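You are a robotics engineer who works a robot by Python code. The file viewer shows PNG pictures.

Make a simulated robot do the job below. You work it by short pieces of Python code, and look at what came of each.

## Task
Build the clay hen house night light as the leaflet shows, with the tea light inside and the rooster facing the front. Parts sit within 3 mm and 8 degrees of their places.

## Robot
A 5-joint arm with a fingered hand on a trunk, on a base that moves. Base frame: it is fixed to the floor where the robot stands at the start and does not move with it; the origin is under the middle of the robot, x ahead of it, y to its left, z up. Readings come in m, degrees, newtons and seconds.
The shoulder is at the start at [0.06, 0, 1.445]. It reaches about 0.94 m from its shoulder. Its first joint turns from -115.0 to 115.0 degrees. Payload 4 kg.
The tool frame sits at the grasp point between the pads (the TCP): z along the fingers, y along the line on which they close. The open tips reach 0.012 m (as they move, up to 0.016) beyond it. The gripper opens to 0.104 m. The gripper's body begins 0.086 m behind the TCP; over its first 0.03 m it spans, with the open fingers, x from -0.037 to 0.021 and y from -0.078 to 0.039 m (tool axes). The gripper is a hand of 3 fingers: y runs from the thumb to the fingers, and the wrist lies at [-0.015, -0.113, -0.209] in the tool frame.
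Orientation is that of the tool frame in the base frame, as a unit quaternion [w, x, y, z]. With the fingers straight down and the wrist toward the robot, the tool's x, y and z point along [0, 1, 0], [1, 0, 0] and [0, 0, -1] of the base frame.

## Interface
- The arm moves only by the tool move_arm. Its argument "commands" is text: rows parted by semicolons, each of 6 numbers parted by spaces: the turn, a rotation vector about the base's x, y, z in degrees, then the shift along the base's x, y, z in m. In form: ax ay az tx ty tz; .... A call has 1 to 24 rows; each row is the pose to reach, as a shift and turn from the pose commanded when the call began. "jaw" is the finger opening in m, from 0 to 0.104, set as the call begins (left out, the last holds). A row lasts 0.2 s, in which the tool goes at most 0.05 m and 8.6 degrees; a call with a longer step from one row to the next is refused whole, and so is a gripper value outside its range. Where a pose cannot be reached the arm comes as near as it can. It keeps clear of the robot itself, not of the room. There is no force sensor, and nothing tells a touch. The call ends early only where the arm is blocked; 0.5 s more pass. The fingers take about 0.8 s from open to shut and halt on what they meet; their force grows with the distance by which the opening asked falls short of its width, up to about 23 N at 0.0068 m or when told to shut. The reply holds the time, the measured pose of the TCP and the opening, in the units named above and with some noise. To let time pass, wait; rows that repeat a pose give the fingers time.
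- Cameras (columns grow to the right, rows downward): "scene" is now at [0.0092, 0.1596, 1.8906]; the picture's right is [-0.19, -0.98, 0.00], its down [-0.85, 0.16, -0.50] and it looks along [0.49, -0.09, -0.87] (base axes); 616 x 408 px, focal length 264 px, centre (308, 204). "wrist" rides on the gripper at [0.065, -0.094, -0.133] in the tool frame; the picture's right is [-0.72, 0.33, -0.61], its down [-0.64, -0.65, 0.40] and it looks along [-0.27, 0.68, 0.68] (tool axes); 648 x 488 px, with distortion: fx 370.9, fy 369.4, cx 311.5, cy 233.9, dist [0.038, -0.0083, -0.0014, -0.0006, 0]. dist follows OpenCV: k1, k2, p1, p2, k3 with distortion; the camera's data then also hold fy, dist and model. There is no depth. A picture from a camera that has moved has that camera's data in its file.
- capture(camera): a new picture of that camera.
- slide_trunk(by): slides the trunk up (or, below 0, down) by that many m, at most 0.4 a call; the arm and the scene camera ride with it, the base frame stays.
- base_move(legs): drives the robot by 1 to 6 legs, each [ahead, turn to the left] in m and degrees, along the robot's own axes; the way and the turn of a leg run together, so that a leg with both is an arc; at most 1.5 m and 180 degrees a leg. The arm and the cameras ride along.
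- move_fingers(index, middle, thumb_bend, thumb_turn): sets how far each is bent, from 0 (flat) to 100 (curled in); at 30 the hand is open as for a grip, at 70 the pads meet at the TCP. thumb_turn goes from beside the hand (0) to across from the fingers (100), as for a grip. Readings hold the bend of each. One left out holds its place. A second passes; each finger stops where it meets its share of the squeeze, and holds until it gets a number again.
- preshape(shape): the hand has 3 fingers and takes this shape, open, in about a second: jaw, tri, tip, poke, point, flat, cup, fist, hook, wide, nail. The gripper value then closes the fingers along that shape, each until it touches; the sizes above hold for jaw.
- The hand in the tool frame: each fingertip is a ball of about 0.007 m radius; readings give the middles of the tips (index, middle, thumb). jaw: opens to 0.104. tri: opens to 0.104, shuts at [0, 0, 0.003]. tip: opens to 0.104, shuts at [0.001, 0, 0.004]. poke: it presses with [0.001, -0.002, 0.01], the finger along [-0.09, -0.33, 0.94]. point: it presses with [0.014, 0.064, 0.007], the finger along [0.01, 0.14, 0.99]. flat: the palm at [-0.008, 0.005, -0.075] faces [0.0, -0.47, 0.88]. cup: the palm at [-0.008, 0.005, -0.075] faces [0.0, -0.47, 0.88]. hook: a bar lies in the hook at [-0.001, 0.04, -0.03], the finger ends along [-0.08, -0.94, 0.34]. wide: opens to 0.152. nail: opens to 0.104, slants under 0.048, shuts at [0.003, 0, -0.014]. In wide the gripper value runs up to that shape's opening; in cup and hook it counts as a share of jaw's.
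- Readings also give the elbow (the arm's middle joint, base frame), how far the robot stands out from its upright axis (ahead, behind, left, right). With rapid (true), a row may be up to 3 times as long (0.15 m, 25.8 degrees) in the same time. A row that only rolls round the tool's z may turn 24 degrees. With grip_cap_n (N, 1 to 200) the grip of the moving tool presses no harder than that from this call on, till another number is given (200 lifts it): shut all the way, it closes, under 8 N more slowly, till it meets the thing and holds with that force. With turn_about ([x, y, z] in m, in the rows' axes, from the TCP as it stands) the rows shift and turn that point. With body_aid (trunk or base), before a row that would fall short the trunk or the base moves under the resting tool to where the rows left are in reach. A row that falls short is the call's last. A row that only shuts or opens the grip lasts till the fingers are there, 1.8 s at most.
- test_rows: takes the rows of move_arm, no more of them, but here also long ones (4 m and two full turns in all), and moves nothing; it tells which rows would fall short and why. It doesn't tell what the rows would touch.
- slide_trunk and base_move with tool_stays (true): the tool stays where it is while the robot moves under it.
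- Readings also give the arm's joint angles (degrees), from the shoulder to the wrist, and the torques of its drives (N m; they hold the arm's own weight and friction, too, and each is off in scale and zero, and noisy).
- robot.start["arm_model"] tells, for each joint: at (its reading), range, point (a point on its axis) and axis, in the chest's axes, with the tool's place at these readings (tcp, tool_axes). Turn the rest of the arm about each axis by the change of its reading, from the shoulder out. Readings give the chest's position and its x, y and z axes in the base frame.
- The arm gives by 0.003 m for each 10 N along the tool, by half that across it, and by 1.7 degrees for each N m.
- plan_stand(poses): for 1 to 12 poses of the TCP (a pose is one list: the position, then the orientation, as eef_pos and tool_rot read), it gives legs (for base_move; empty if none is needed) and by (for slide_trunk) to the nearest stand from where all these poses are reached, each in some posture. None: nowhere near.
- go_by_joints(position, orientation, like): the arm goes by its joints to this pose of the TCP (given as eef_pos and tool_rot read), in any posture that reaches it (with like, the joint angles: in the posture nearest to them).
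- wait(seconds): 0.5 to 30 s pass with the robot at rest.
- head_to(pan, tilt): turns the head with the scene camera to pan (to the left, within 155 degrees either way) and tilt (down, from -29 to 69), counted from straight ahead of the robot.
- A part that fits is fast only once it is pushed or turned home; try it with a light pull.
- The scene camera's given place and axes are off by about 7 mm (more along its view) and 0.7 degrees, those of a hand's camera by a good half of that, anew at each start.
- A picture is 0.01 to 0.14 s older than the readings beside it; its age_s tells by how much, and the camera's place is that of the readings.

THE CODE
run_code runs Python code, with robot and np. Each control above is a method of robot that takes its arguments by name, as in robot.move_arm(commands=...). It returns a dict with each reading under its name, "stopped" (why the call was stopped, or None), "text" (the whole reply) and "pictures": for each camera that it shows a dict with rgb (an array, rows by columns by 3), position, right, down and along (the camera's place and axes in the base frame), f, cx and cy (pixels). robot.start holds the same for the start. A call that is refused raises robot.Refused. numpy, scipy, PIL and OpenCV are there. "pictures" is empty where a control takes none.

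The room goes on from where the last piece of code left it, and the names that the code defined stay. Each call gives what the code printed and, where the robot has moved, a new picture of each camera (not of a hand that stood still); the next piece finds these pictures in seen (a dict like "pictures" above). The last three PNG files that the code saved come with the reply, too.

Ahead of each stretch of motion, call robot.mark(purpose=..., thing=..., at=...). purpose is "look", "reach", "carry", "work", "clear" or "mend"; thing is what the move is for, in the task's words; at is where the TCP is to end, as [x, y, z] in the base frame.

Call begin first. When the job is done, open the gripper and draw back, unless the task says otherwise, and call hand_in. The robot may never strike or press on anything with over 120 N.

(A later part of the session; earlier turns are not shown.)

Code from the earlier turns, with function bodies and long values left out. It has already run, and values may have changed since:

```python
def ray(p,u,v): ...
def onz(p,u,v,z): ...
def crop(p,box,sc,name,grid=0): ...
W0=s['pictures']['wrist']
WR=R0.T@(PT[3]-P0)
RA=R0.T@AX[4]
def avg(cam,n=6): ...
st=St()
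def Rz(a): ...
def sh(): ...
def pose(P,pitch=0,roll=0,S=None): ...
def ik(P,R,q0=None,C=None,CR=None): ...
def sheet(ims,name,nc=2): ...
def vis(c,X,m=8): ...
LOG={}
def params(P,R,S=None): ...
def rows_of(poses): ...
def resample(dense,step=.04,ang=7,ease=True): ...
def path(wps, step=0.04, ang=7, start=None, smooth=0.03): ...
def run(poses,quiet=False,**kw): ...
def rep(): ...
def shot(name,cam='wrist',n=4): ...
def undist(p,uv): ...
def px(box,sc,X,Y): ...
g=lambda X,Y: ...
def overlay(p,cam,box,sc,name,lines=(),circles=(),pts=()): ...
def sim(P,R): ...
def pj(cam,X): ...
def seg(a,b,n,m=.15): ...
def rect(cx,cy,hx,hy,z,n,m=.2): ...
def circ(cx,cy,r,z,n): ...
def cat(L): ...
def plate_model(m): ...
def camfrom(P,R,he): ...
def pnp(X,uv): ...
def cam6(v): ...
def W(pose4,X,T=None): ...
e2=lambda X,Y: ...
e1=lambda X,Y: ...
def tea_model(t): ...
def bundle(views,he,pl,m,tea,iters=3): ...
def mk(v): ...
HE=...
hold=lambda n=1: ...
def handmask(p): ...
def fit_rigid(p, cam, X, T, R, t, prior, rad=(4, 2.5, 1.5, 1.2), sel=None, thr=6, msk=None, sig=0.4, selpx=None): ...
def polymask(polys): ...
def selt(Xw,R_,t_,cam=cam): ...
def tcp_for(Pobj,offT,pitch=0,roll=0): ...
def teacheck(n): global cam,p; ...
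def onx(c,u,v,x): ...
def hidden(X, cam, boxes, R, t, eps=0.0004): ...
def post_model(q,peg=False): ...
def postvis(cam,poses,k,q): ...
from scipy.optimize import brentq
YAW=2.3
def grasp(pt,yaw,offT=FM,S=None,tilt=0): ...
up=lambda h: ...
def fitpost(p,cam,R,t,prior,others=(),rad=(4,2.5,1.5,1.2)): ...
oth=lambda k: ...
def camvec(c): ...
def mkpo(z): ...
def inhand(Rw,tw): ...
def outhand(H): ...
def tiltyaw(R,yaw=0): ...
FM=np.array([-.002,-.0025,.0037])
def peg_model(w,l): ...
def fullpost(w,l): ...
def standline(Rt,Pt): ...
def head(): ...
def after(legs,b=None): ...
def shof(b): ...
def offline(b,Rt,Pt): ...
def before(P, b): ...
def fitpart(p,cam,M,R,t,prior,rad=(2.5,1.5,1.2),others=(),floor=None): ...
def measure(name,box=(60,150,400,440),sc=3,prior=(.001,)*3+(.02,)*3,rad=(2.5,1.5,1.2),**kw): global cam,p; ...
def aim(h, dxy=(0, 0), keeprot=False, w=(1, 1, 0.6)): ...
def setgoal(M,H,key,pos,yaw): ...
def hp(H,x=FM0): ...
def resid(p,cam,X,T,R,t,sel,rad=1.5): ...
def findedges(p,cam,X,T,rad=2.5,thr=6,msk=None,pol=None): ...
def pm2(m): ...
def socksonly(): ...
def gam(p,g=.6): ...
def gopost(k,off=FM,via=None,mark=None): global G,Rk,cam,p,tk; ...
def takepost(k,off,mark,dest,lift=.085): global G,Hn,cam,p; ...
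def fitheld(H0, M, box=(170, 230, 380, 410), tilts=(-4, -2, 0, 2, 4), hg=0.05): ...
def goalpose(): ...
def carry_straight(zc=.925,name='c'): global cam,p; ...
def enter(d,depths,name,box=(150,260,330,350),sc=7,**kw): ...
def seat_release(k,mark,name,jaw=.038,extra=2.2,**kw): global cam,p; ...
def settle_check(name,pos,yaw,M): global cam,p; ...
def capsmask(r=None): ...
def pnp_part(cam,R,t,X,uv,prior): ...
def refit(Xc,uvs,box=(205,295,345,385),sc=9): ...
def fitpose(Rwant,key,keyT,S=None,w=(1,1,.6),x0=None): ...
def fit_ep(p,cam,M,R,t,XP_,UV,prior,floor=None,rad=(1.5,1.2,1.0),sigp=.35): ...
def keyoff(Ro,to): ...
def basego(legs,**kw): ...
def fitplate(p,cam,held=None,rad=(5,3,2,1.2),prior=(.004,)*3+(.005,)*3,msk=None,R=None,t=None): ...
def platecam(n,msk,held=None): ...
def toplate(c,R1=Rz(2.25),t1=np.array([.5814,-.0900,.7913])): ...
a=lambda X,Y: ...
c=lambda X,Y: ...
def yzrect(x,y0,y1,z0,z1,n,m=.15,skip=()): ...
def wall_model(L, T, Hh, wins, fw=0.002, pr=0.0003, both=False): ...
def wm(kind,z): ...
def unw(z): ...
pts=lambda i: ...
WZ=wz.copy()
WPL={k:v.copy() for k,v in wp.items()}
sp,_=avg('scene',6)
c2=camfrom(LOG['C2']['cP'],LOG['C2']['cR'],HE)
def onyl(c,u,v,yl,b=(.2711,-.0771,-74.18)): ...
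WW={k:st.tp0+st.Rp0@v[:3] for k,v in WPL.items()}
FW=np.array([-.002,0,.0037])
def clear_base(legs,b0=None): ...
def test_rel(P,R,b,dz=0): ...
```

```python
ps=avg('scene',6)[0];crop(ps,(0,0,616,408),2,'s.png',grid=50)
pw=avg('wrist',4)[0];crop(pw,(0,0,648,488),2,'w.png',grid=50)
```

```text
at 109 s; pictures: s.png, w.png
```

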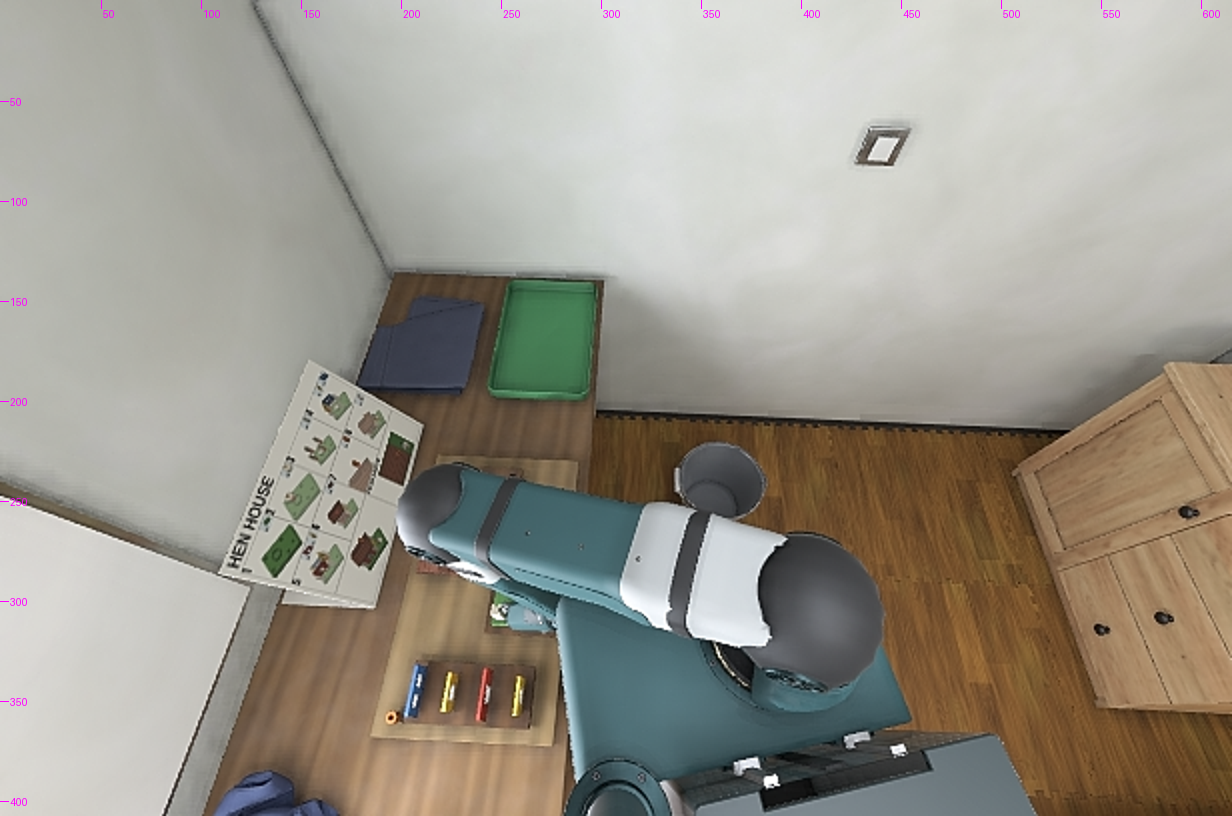

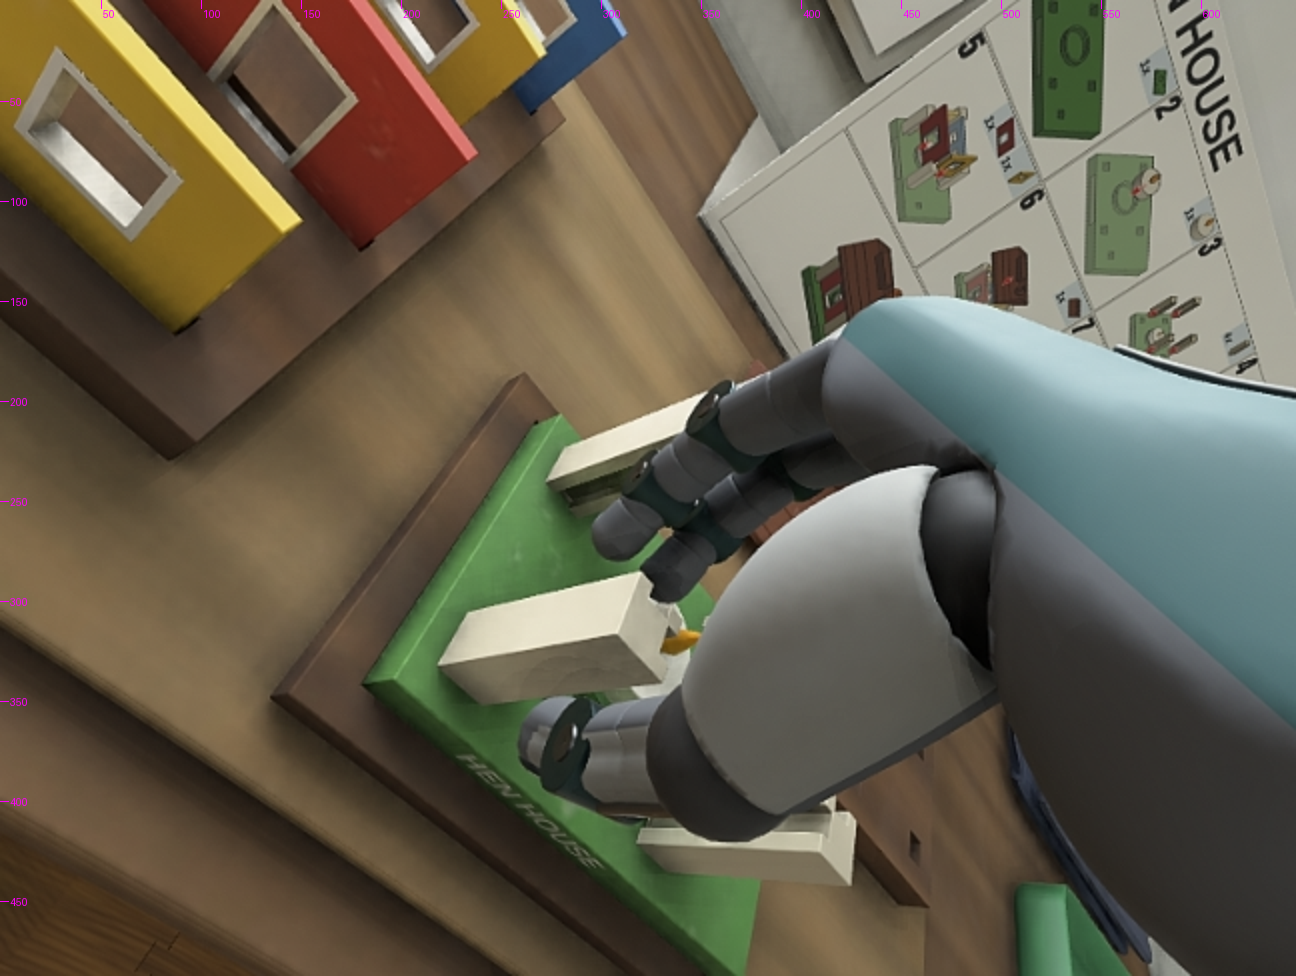

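```python
WY,WB,WRd=wm('y',WZ),wm('b',WZ),wm('r',WZ)
legs=[[.09,-26],[.095,34]];b=after(legs);print(b,clear_base(legs))
gp=WW['y1']+Rz(YAW)@[0,.005,-.0085]
P,R,pi,ro,th,az=grasp(gp,YAW,FW,S=shof(b));print(P,pi,ro,th,az)
Pn=before(P+up(.075),b)
pp=path([(st.cP+up(.075),*params(st.cP,st.cR)[:2]),(Pn,pi,ro)],step=.045,smooth=.04)
print(len(pp),Pn,robot.test_rows(commands=rows_of(pp))['text'][:300])
print(np.array([q[0] for q in pp]).round(3))
# place stand
Hh=(R.T@Rz(YAW),R.T@(WW['y1']-P))
Rt=st.Rp0@Rz(-90)@Hh[0].T;Pt=st.tp0+st.Rp0@[0,.046,.061]-Rt@Hh[1]
print(standline(Rt,Pt),Pt)
for t in(0,-10,-15,-20,-25,-30,-35):
    a=brentq(lambda a:offline(after([[a,t]],b),Rt,Pt),-1.2,-.2);b2=after([[a,t]],b)
    Wp=Pt+Rt@WR
    print(t,round(a,3),b2.round(3),clear_base([[a,t]],b),np.hypot(*(Wp-shof(b2))[:2]).round(3),(Wp-shof(b2))[2].round(3))
```

```text
[  0.2408  -0.0997 -66.2876] [0.501 0.364 0.046]
[0.5535 0.0957 0.8316] 9.090368113593449 43.499678476771535 29.73278776076665 35.64723633897488
9 [0.5625 0.2324 0.9066] would fall short: row 3, 4 (row 3: the arm would meet the robot's body; short by 0.034 m and 4.0 degrees; another posture of the arm reaches the last pose; with body_aid the robot looks for a place from which the rows are in reach)
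fingertips at the last pose, as now bent (base frame): [[0.588, 0.23
[[ 0.545 -0.045  0.862]
 [ 0.545 -0.039  0.905]
 [ 0.548  0.001  0.914]
 [ 0.55   0.044  0.913]
 [ 0.553  0.087  0.911]
 [ 0.556  0.13   0.91 ]
 [ 0.559  0.172  0.909]
 [ 0.561  0.212  0.907]
 [ 0.563  0.232  0.907]]
(array([0.4633, 0.0635, 1.0219]), np.float64(-54.40276366102512), np.float64(46.091196360461495)) [ 0.5846 -0.0453  0.8477]
Traceback (most recent call last):
  File "code88", line 15, in <module>
    a=brentq(lambda a:offline(after([[a,t]],b),Rt,Pt),-1.2,-.2);b2=after([[a,t]],b)
ValueError: f(a) and f(b) must have different signs
at 109 s; pictures: scene, wrist
```

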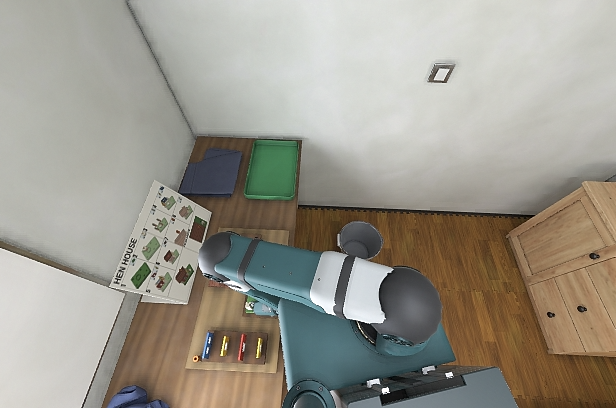

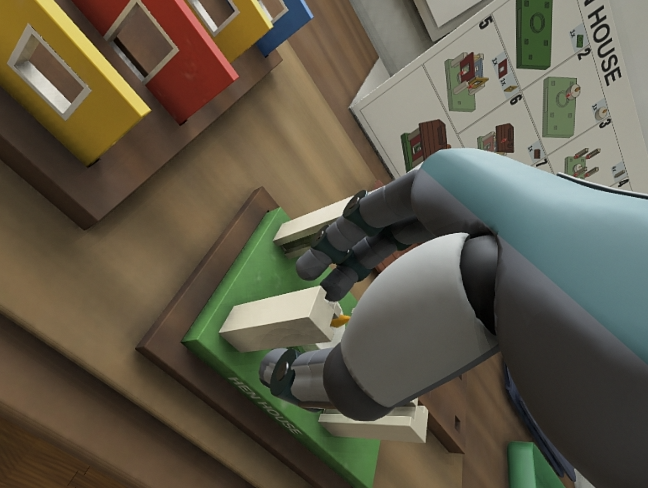

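```python
def arcwps(P0,a0,P1,a1,n=4,bulge=0,S=None):
    # waypoints round the shoulder from P0 (pitch,roll a0) to P1 (a1)
    S=sh() if S is None else S;r0,r1=np.hypot(*(P0-S)[:2]),np.hypot(*(P1-S)[:2]);t0,t1=np.arctan2(*(P0-S)[[1,0]]),np.arctan2(*(P1-S)[[1,0]]);o=[]
    for f in np.arange(1,n+1)/n:
        r=r0+(r1-r0)*f+bulge*np.sin(np.pi*f);t=t0+(t1-t0)*f
        o.append((np.r_[S[:2]+r*np.array([np.cos(t),np.sin(t)]),P0[2]+(P1[2]-P0[2])*f],*(np.array(a0)+(np.array(a1)-a0)*f)))
    return o
def tr(pp): return robot.test_rows(commands=rows_of(pp[:24]))['text'].split('\n')[0][:260]
a0=params(st.cP,st.cR)[:2];Pn=before(P+up(.06),b)
for bl in(0,.015,.03):
    pp=path([(st.cP+up(.06),*a0)]+arcwps(st.cP+up(.06),a0,Pn,(pi,ro),bulge=bl),step=.045,smooth=.03)
    print(bl,len(pp),tr(pp))
print(np.array([q[0] for q in pp]).round(3))
for t in(-10,-15,-20,-25,-30,-35):
    try:a=brentq(lambda a:offline(after([[a,t]],b),Rt,Pt),-1.5,-.2)
    except: continue
    b2=after([[a,t]],b);Wp=Pt+Rt@WR
    print(t,round(a,3),b2.round(3),clear_base([[a,t]],b),np.hypot(*(Wp-shof(b2))[:2]).round(3),(Wp-shof(b2))[2].round(3))
```

```text
0 9 every row is in reach
0.015 9 every row is in reach
0.03 9 every row is in reach
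[[ 0.545 -0.045  0.863]
 [ 0.555 -0.032  0.9  ]
 [ 0.582  0.003  0.899]
 [ 0.6    0.044  0.898]
 [ 0.61   0.087  0.896]
 [ 0.606  0.131  0.895]
 [ 0.595  0.174  0.894]
 [ 0.574  0.213  0.892]
 [ 0.563  0.232  0.892]]
-10 -1.028 [ -0.089   0.873 -76.288] [0.431 0.364 0.118] 0.924 -0.423
-15 -0.916 [ -0.014   0.777 -81.288] [0.414 0.364 0.118] 0.805 -0.423
-20 -0.83 [  0.045   0.702 -86.288] [0.392 0.364 0.118] 0.712 -0.423
-25 -0.762 [  0.094   0.642 -91.288] [0.364 0.364 0.118] 0.637 -0.423
-30 -0.707 [  0.135   0.591 -96.288] [0.326 0.364 0.118] 0.576 -0.423
-35 -0.662 [   0.17     0.548 -101.288] [0.29  0.364 0.08 ] 0.524 -0.423
at 109 s; pictures: scene, wrist
```

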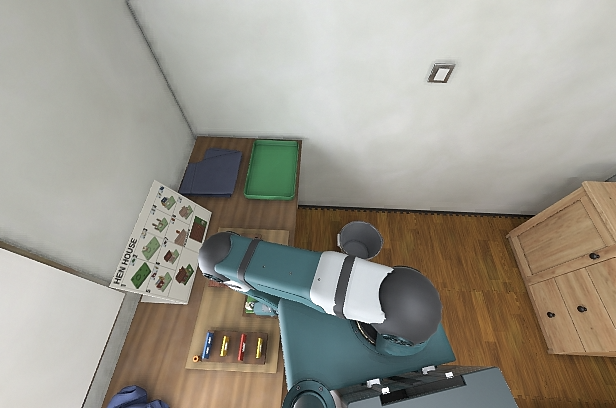

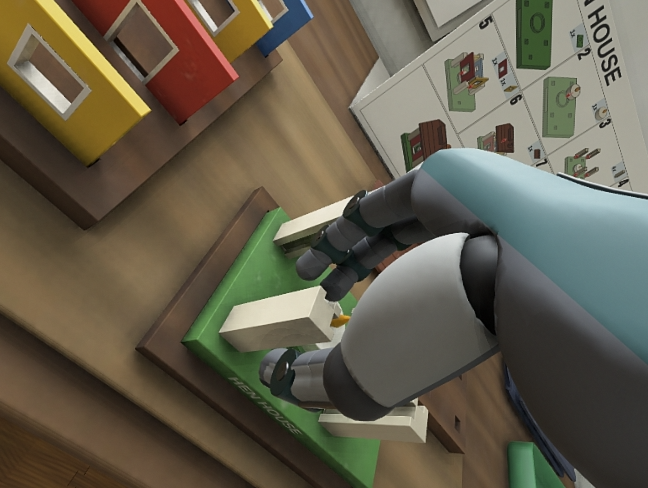

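```python
pp=[pose(st.cP+up(.015),*a0)]+path([(st.cP+up(.06),*a0)]+arcwps(st.cP+up(.06),a0,Pn,(pi,ro),bulge=.008),step=.042,smooth=.02,start=pose(st.cP+up(.015),*a0))
print(np.array([q[0] for q in pp]).round(3),tr(pp))
run(pp)
robot.mark(purpose='reach',thing='left yellow side wall',at=list(P))
basego(legs)
P,R,pi,ro,th,az=grasp(gp,YAW,FW);print(P,pi,ro,th,az,st.cP)
p=shot('y1h');cam=camfrom(st.cP,st.cR,HE)
Rw,tw,Pw=fitpart(p,cam,WY,Rz(YAW),WW['y1'],(.003,)*3+(.01,)*3,rad=(6,4,2.5,1.5,1.2),floor=.787)
overlay(p,cam,(0,100,450,488),3,'a.png',pts=Pw)
```

```text
[[ 0.545 -0.045  0.856]
 [ 0.545 -0.045  0.876]
 [ 0.555 -0.025  0.9  ]
 [ 0.574  0.012  0.899]
 [ 0.584  0.052  0.897]
 [ 0.59   0.092  0.896]
 [ 0.588  0.133  0.895]
 [ 0.582  0.174  0.893]
 [ 0.569  0.213  0.892]
 [ 0.563  0.232  0.892]] every row is in reach
t 112.5 P [0.5617 0.2339 0.894 ] err mm [-0.8215  1.497   2.4017] rot [-0.04  0.08  0.36] w 0.0376 q [-102.3   90.4  114.7  -71.1   43.5] chest 1.4452
stopped None False chest [ 0.2389 -0.1018  1.4448] -67.34 sh [ 0.262  -0.1572  1.4448]
t 115.9 P [0.5538 0.0913 0.8925] err mm [-1.4255  3.5605  0.9017] rot [ 0.01 -0.    0.35] w 0.0376 q [-102.4   90.4  114.7  -71.1   43.6] chest 1.4448
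[0.5535 0.0957 0.8316] 9.126608211018791 43.57601908834961 29.798667161352007 35.70016212034194 [0.5552 0.0877 0.8916]
 fit n 26 med px 0.06 d mm [ 0.58 -3.06 -2.48] deg [-0.06 -0.18 -0.11] sd [1.06 0.49 2.39] [0.33 0.52 0.48]
at 116 s; pictures: scene, wrist, a.png
```

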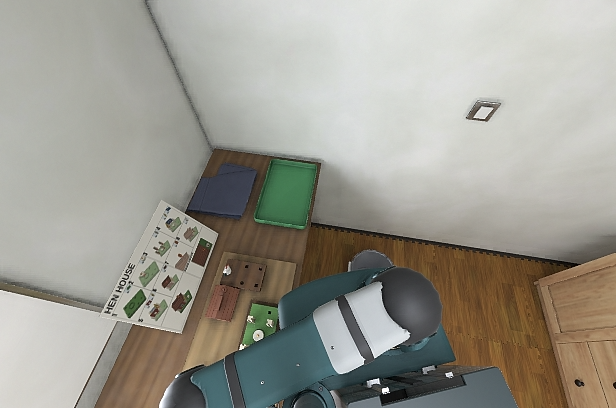

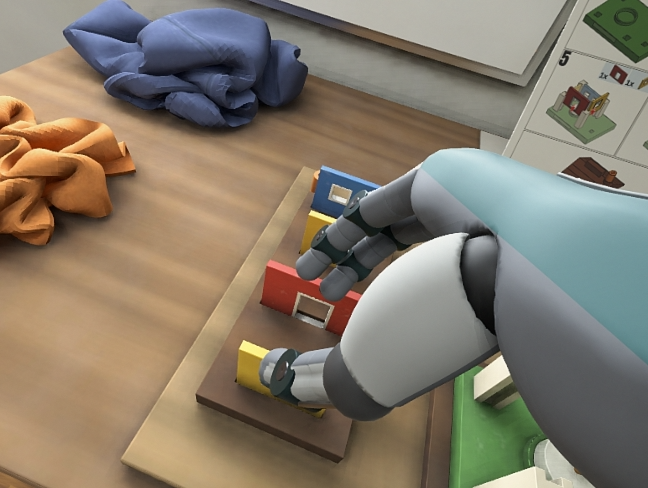

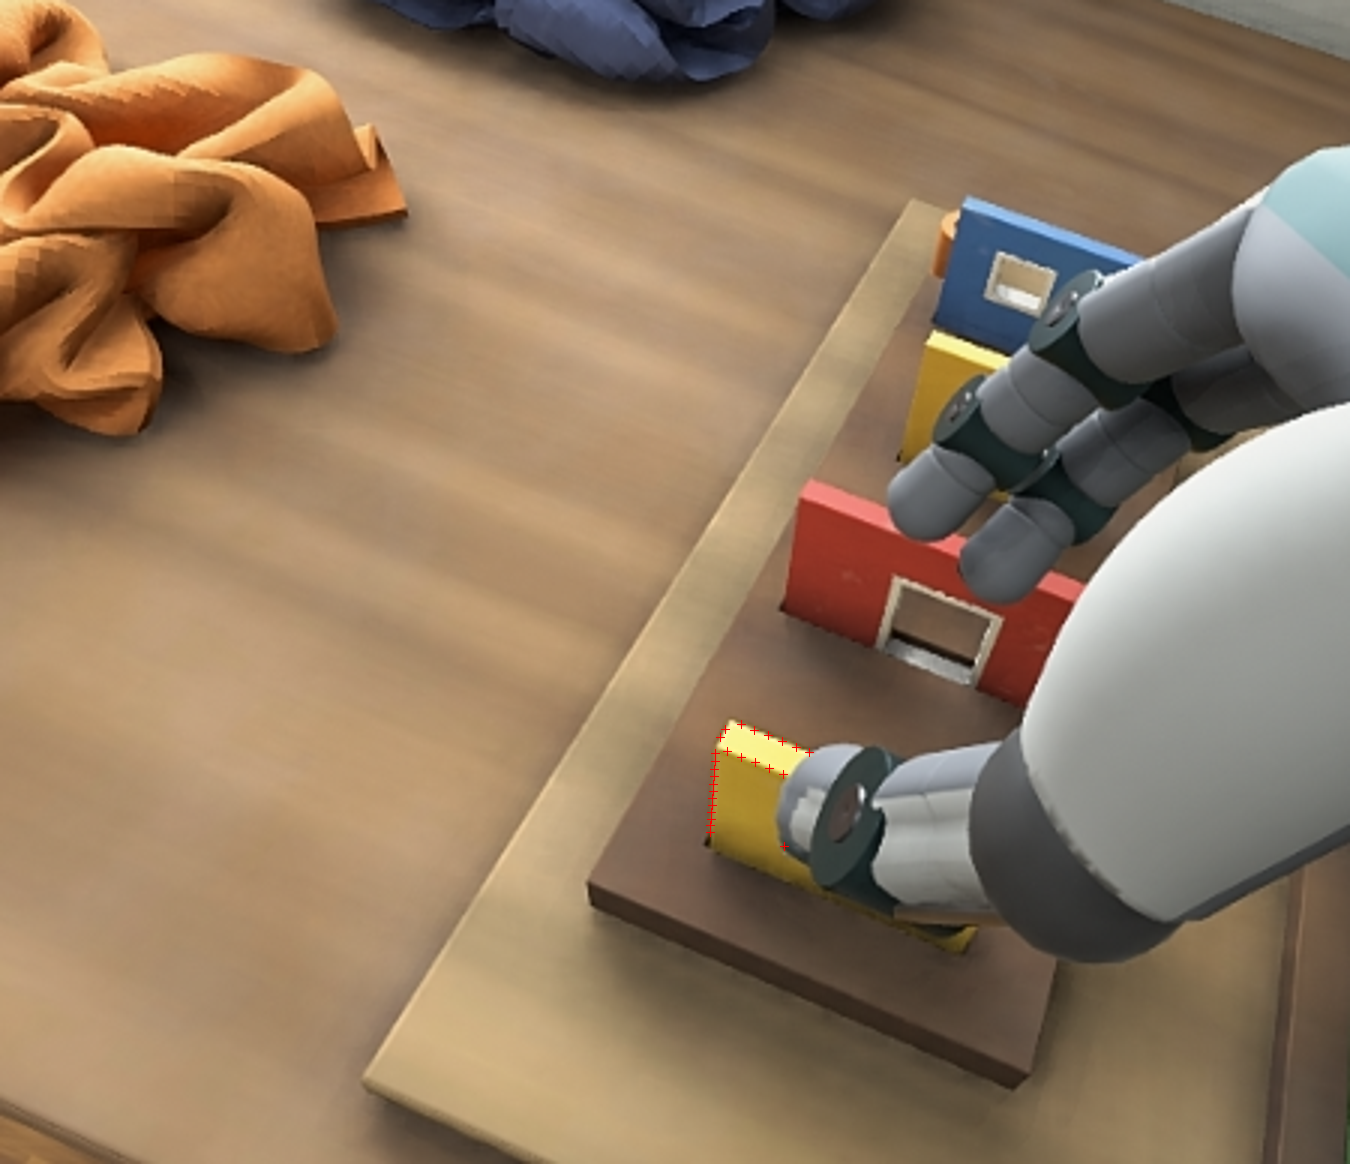

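```python
WMOD={'y1':WY,'y2':WY,'b':WB,'r':WRd}
def fitrack(p,cam,keys,R=None,t=None,prior=(.004,)*3+(.006,)*3,rad=(6,4,2.5,1.5,1.2),held=None):
    R=st.Rp0 if R is None else R;t=st.tp0 if t is None else t
    X=[];T=[];B=[]
    for k_ in keys:
        x,tt=W(WPL[k_],*WMOD[k_][:2]);m=x[:,2]>-.003;X.append(x[m]);T.append(tt[m])
        lo,hi=WMOD[k_][2][0];B.append((np.array(lo)+WPL[k_][:3],np.array(hi)+WPL[k_][:3]))
    X=np.vstack(X);T=np.vstack(T)
    def sel(Xw,R_,t_):
        ok=~hidden(Xw,cam,[(lo+.0002,hi-.0002) for lo,hi in B],R_,t_)
        if held is not None: ok&=~hidden(Xw,cam,*held)
        return ok
    return fit_rigid(p,cam,X,T,R,t,prior,rad=rad,sel=sel,msk=capsmask())
Rr,tr_,Pw=fitrack(p,cam,['y1','r','y2','b'],t=st.tp0+[.001,-.003,-.001])
overlay(p,cam,(180,140,420,460),4,'a.png',pts=Pw)
tw=tr_+Rr@WPL['y1'][:3];print(tw,tiltyaw(Rr))
```

```text
fit n 191 med px 0.11 d mm [-1.97 -0.51 -0.31] deg [-0.07 -0.17 -0.37] sd [0.22 0.09 0.49] [0.12 0.08 0.04]
[0.5538 0.0876 0.8343] [-0.08 -0.17  1.88]
at 116 s; pictures: a.png
```

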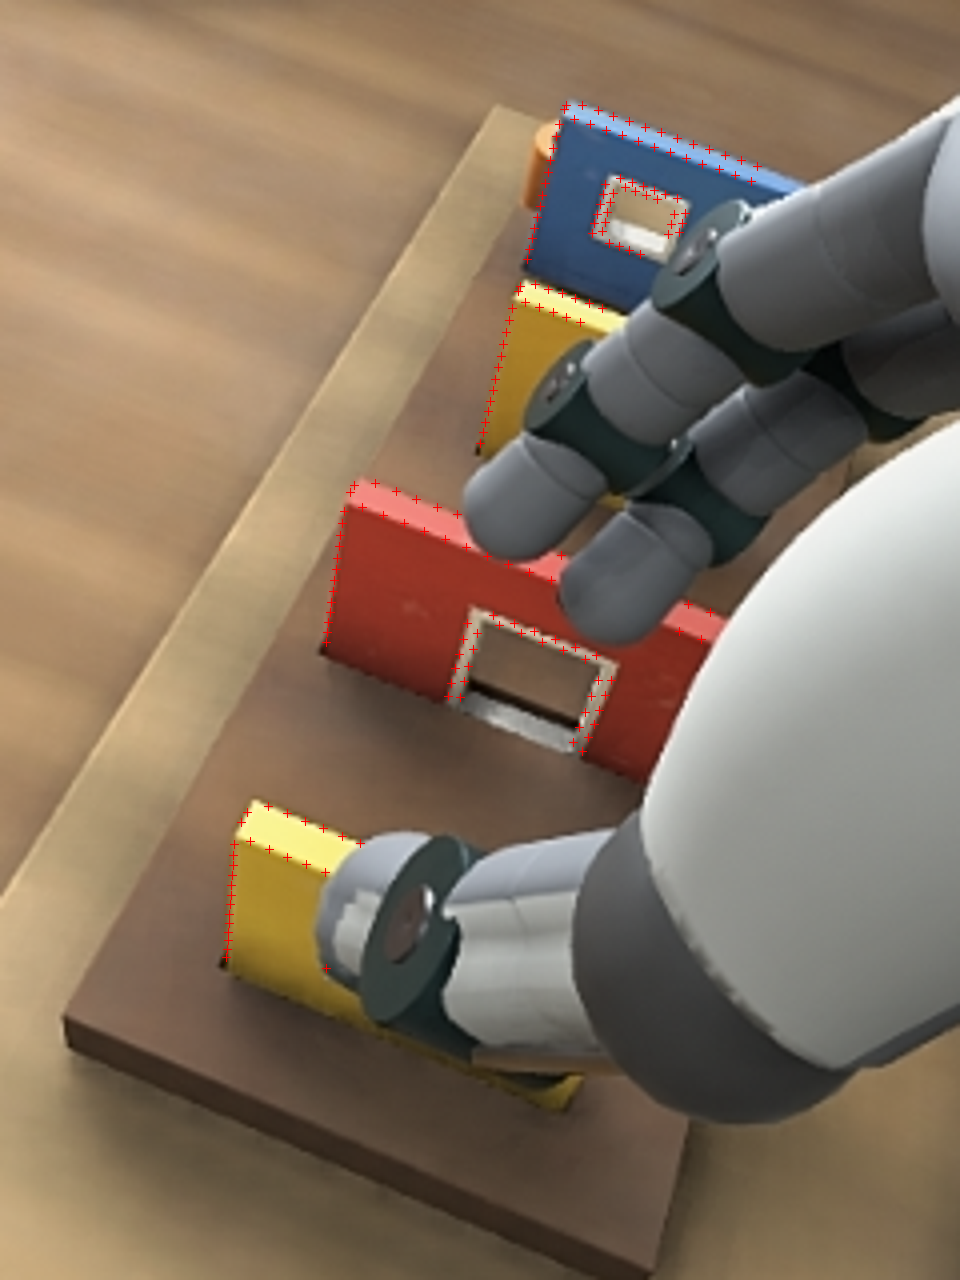

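```python
yw=2.0
gp=tw+Rz(yw)@[0,.005,-.0087]
P,R,pi,ro,th,az=grasp(gp,yw,FW);print(P,pi,ro,th,az)
robot.mark(purpose='reach',thing='left yellow side wall',at=list(P))
pp=path([(P+up(.025),pi,ro),(P,pi,ro)],step=.022,smooth=.01);print(tr(pp))
run(pp,jaw=.024)
p=shot('y1g');cam=camfrom(st.cP,st.cR,HE)
Rr,tr_,Pw=fitrack(p,cam,['y1','r','y2','b'],R=Rr,t=tr_)
Rw,tw,Pw2=fitpart(p,cam,WY,Rr@Rz(np.degrees(WPL['y1'][3])),tr_+Rr@WPL['y1'][:3],(.0007,)*3+(.01,)*3,floor=.787)
overlay(p,cam,(130,60,430,440),3,'a.png',pts=np.vstack([Pw,Pw2]))
def tips_in(Ro,to): return ((np.array(st.r['fingertips'])@st.cR.T+st.cP-to)@Ro*1000).round(1)
print(st.r['fingertips']);print(tips_in(Rw,tw),tiltyaw(Rw))
```

```text
[0.5536 0.0925 0.8298] 9.05719043606247 43.42961309824846 29.6723941492623 35.29863050262299
every row is in reach
t 117.6 P [0.552  0.0948 0.8316] err mm [-1.6435  2.3383  1.8249] rot [-0.01  0.11  0.12] w 0.0224 q [-102.9  100.3  102.6  -68.9   43.6] chest 1.4448
 fit n 268 med px 0.10 d mm [ 0.64  1.4  -0.35] deg [-0.07 -0.04  0.23] sd [0.17 0.08 0.4 ] [0.08 0.06 0.03]
 fit n 57 med px 0.12 d mm [ 0.05  0.01 -0.  ] deg [-0.05  0.22  0.27] sd [0.29 0.13 0.46] [0.25 0.35 0.2 ]
[[0.0066, 0.02, 0.0037], [-0.0104, 0.0188, 0.0041], [-0.0002, -0.0201, 0.0021]]
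[[ 20.1  11.   -3.8]
 [ 18.8  -3.5 -12.6]
 [-20.    4.5  -5.8]] [-0.2   0.02  2.28]
at 118 s; pictures: scene, wrist, a.png
```

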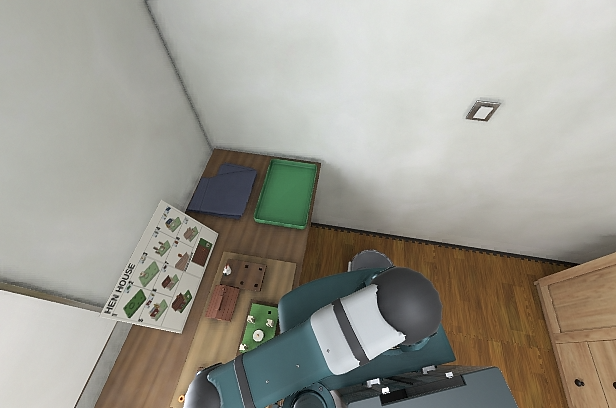

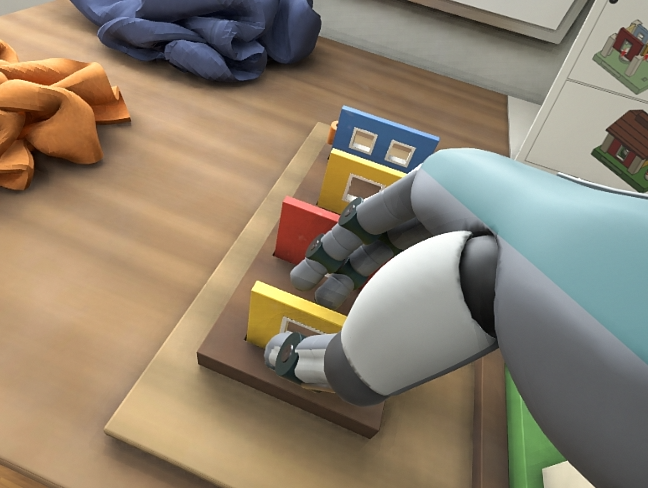

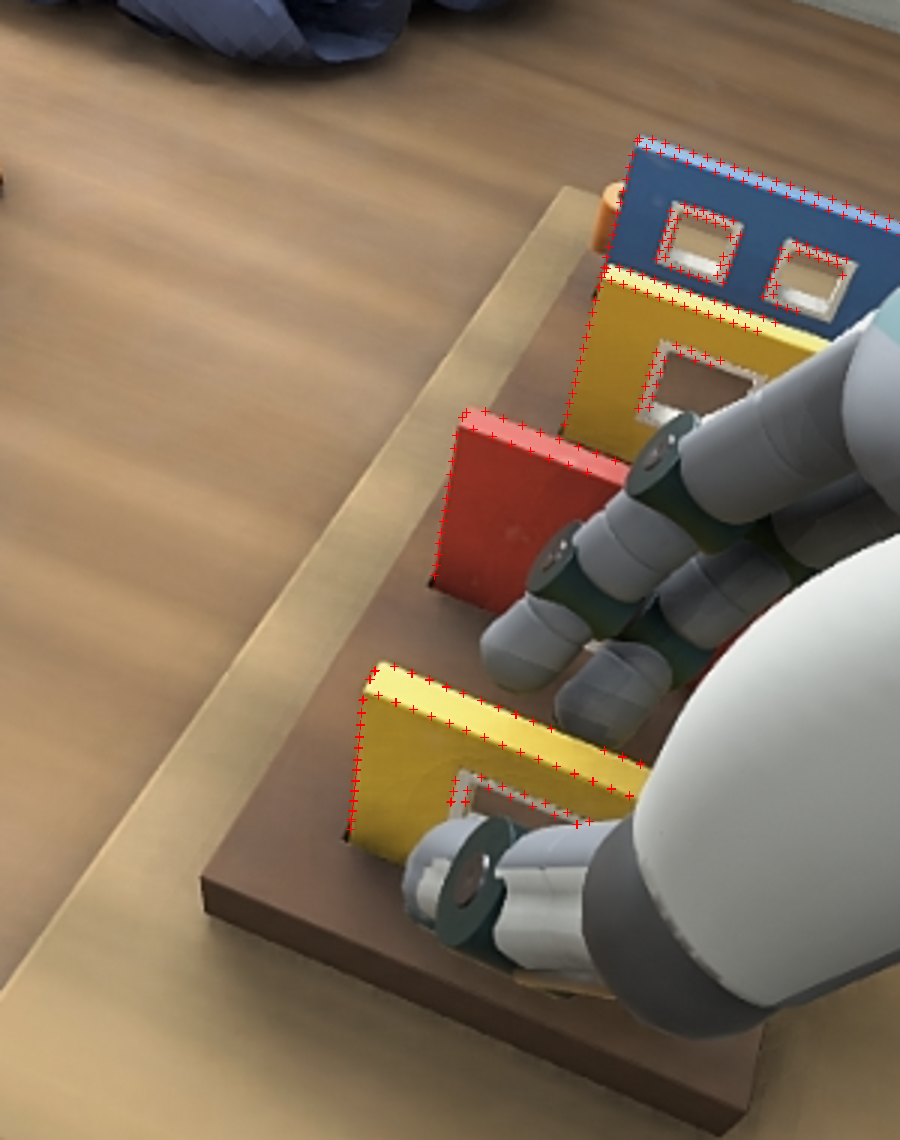

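```python
robot.mark(purpose='reach',thing='left yellow side wall',at=list(st.cP+up(-.0009)))
r=run([pose(st.cP+up(-.0009),pi,ro)]*3,jaw=0,grip_cap_n=11);print(r['fingertips'],r['joint torques'])
p=shot('y1c');cam=camfrom(st.cP,st.cR,HE)
Rr,tr_,Pw=fitrack(p,cam,['r','y2','b'],R=Rr,t=tr_,held=(WY[2],Rw,tw))
Rw,tw,Pw2=fitpart(p,cam,WY,Rw,tw,(.001,)*3+(.02,)*3,floor=.787)
overlay(p,cam,(130,60,430,440),3,'a.png',pts=np.vstack([Pw,Pw2]));print(tips_in(Rw,tw),tiltyaw(Rw))
```

```text
t 119.3 P [0.5542 0.0934 0.8306] err mm [0.5565 0.9383 1.7249] rot [-0.01  0.11  0.15] w 0.0001 q [-102.9  100.4  102.3  -68.8   43.6] chest 1.4448
[[0.0056, 0.0069, 0.0054], [-0.0114, 0.008, 0.0046], [-0.0003, -0.0092, 0.003]] [-0.28, -15.51, -0.36, 1.95, 0.03, -0.81, 0.15]
 fit n 224 med px 0.11 d mm [-0.26  0.11 -0.24] deg [ 0.04 -0.03  0.  ] sd [0.3  0.15 0.45] [0.09 0.07 0.05]
 fit n 22 med px 0.14 d mm [-1.65 -0.21 -0.76] deg [ 0.36 -0.39  0.8 ] sd [0.54 0.24 0.83] [0.47 0.94 0.81]
[[  8.8  11.1  -6. ]
 [  9.5  -4.1 -13.7]
 [ -7.5   5.   -6.7]] [ 0.15 -0.39  3.07]
at 119 s; pictures: scene, wrist, a.png
```

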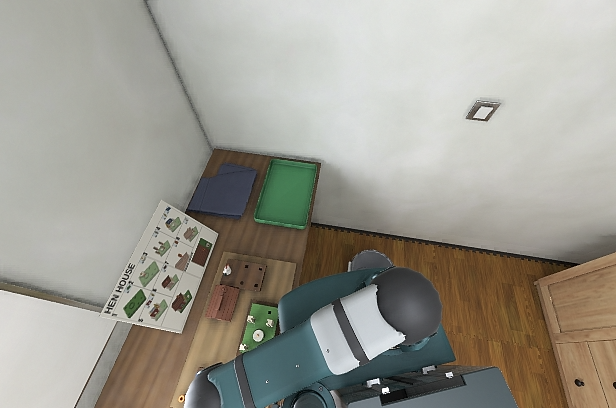

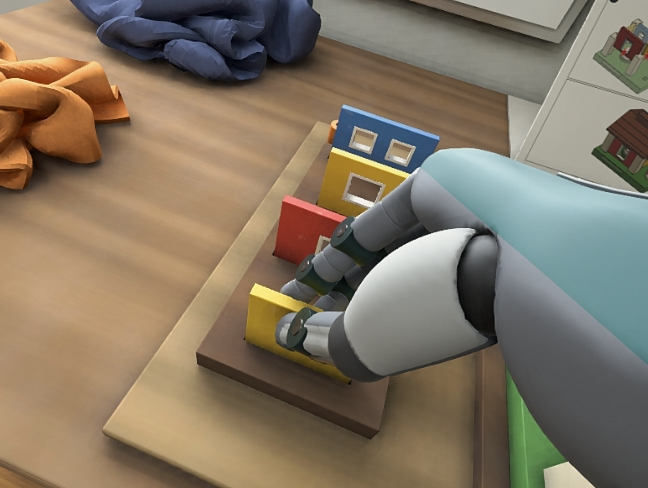

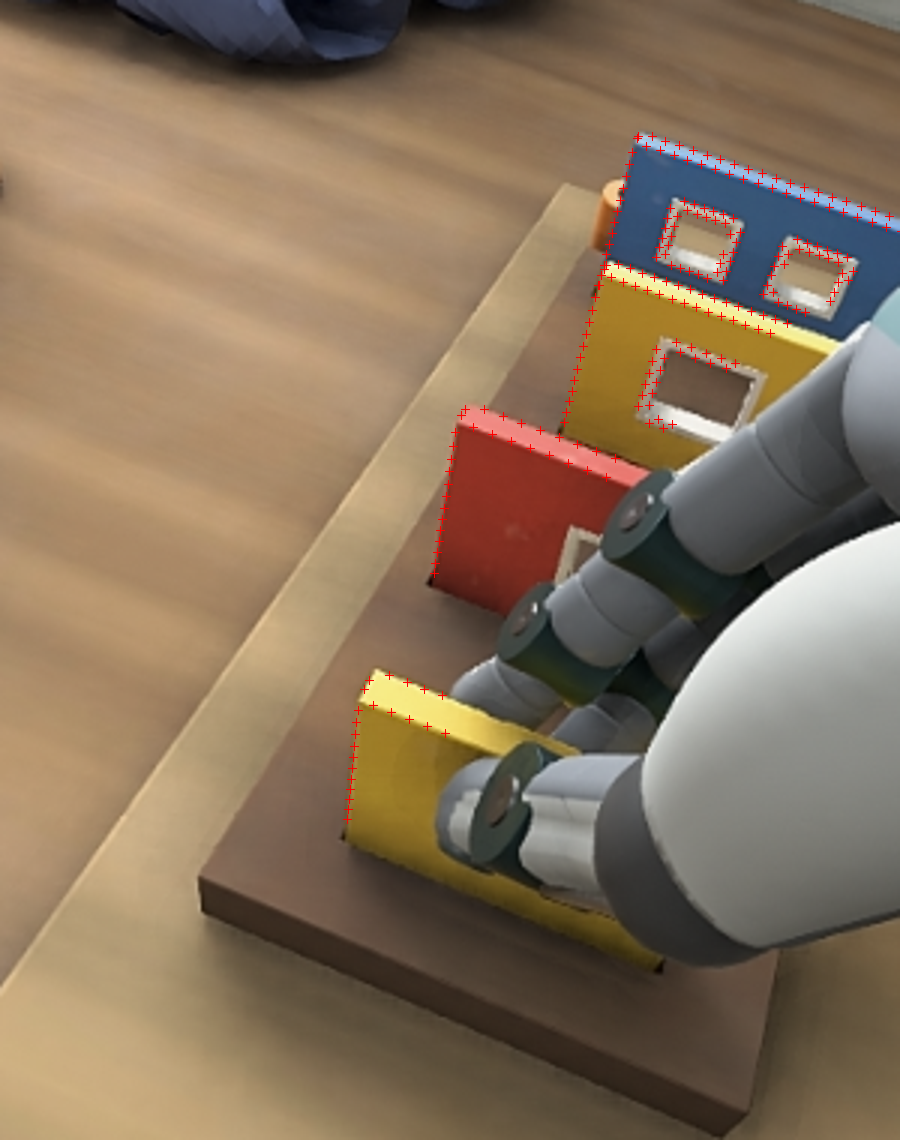

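```python
H0=inhand(Rw,tw)
robot.mark(purpose='carry',thing='left yellow side wall',at=list(st.tp0+st.Rp0@[0,.046,.057]))
P0=st.cP.copy()
pp=[pose(P0+up(h),pi,ro) for h in(.005,.014,.03,.06,.085,.095)];print(tr(pp))
r=run(pp);print(r['fingertips'],r['joint torques'])
p=shot('y1l');cam=camfrom(st.cP,st.cR,HE)
Ro,to=outhand(H0)
def wirebox(B,R,t):
    lo,hi=B;c_=np.array([[x,y,z] for x in(lo[0],hi[0]) for y in(lo[1],hi[1]) for z in(lo[2],hi[2])])@R.T+t
    return [c_[[i,j]] for i in range(8) for j in range(i) if bin(i^j).count('1')==1]
overlay(p,cam,(200,250,400,430),5,'a.png',lines=wirebox(WY[2][0],Ro,to))
crop(p,(200,250,400,430),5,'b.png',grid=20)
```

```text
every row is in reach
t 120.9 P [0.5526 0.0951 0.9283] err mm [-1.0435  2.6383  4.4249] rot [-0.01  0.11  0.15] w 0.0001 q [-102.9   84.7  120.5  -71.1   43.6] chest 1.4448
[[0.0062, 0.0057, 0.0052], [-0.0114, 0.008, 0.0046], [-0.0003, -0.0092, 0.003]] [-0.75, -15.65, -0.05, 1.65, 0.01, -0.88, 0.21]
at 121 s; pictures: scene, wrist, a.png, b.png
```

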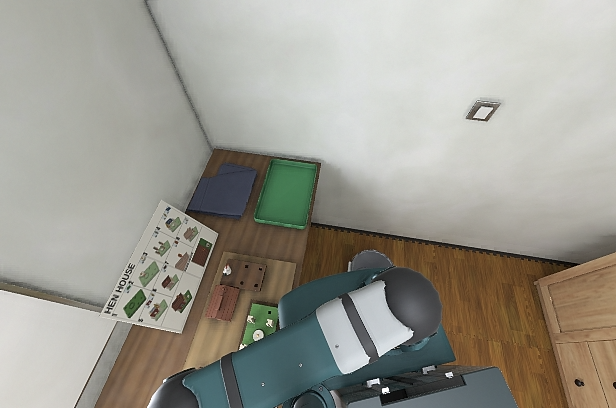

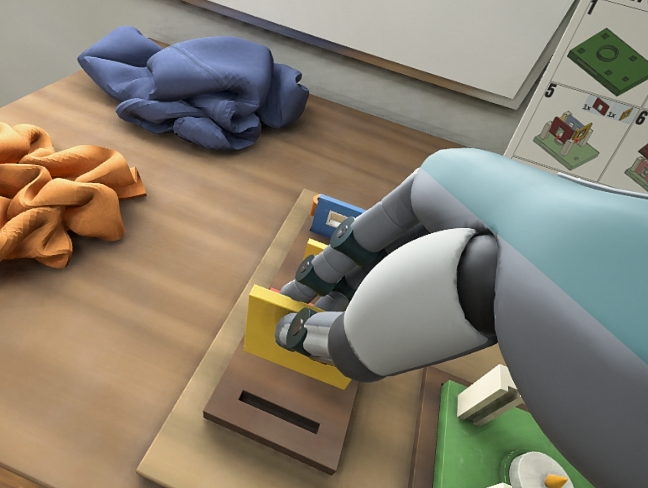

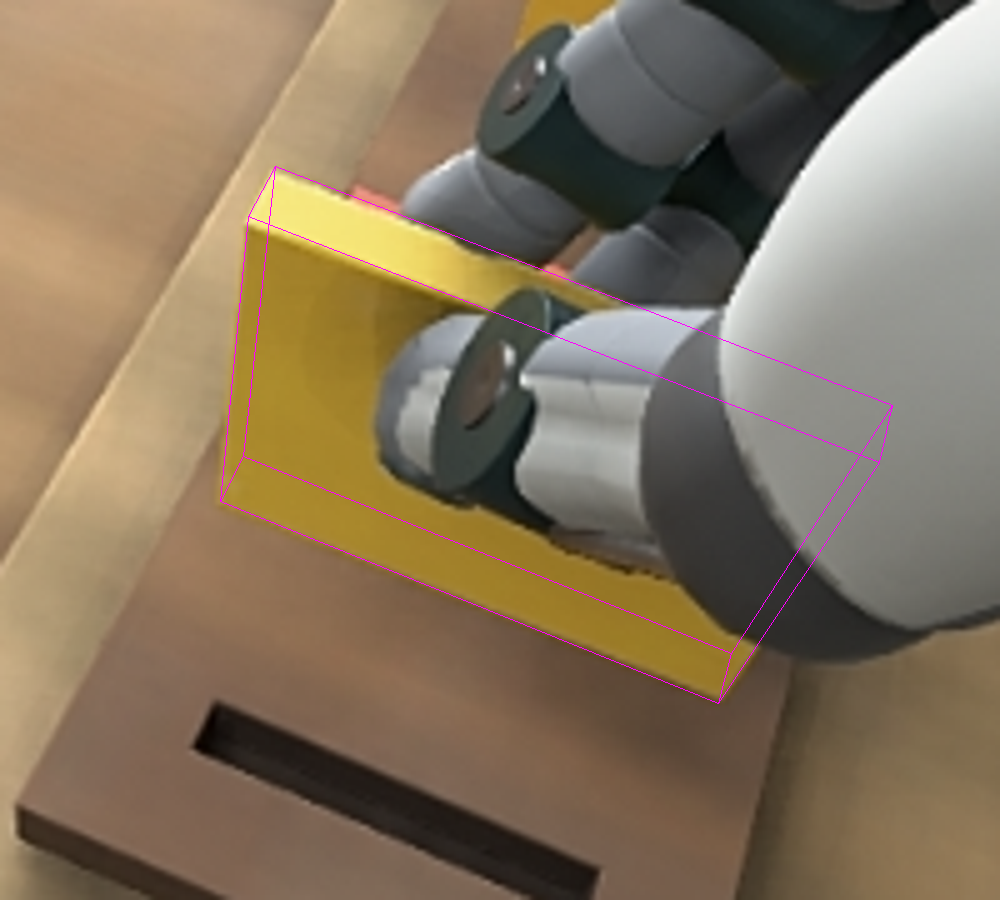

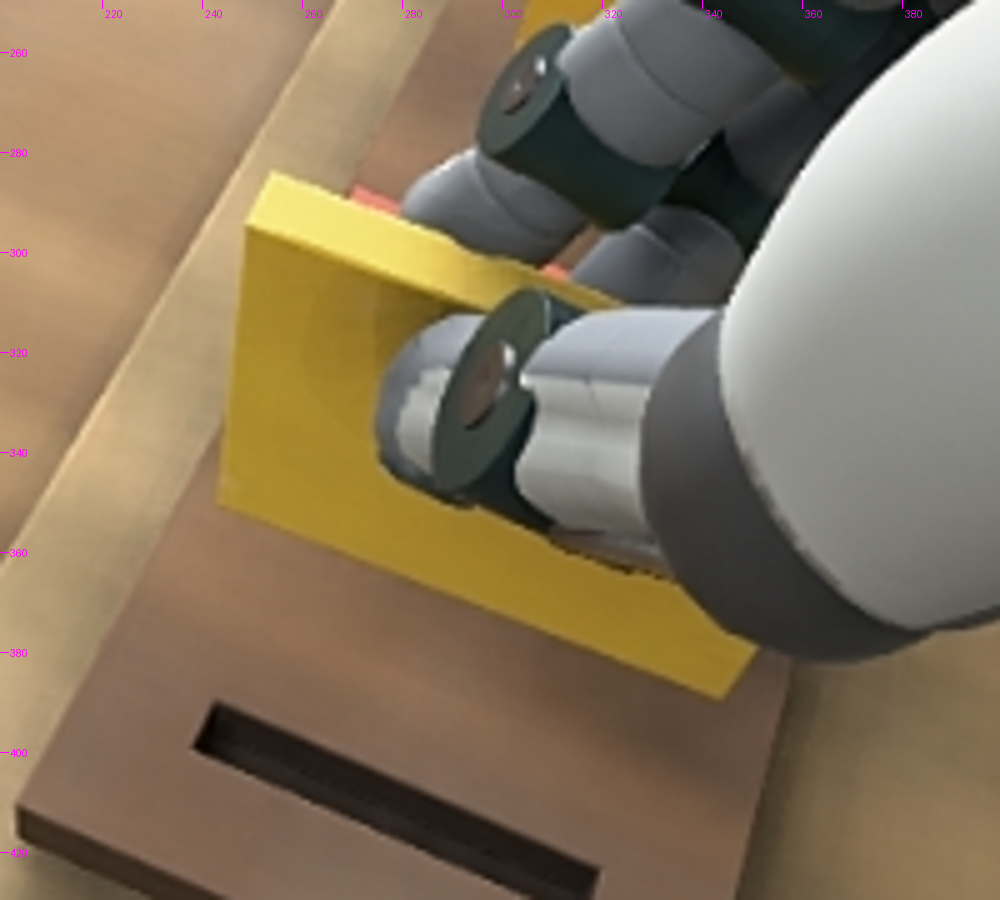

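```python
p8=shot('y1l',n=12);p=p8
q=dict(p8);q['rgb']=np.clip(p8['rgb'].astype(float)*3.5,0,255).astype(np.uint8)
Rr2,tr2,Pw=fitrack(p,cam,['b','y2'],R=Rr,t=tr_,held=(WY[2],Ro,to),prior=(.002,)*3+(.002,)*3)
crop(q,(225,380,335,445),10,'b.png',grid=10)
Ro,to,P2=fitpart(p,cam,WY,Ro,to,(.001,)*3+(.03,)*3,rad=(2.5,1.5,1.2))
print(tiltyaw(Ro),tips_in(Ro,to))
overlay(p,cam,(200,250,400,430),5,'a.png',pts=P2)
```

```text
fit n 55 med px 0.09 d mm [-0.29 -0.2  -1.02] deg [-0.01  0.02  0.02] sd [0.96 0.3  0.99] [0.11 0.11 0.09]
 fit n 34 med px 0.13 d mm [-0.14 -0.13 -0.04] deg [ 0.41 -0.22  0.95] sd [0.5  0.23 0.79] [0.19 0.19 0.33]
[ 0.55 -0.62  4.02] [[  7.9  11.5  -5.6]
 [  9.5  -4.3 -13.7]
 [ -7.3   5.2  -6.7]]
at 121 s; pictures: b.png, a.png
```

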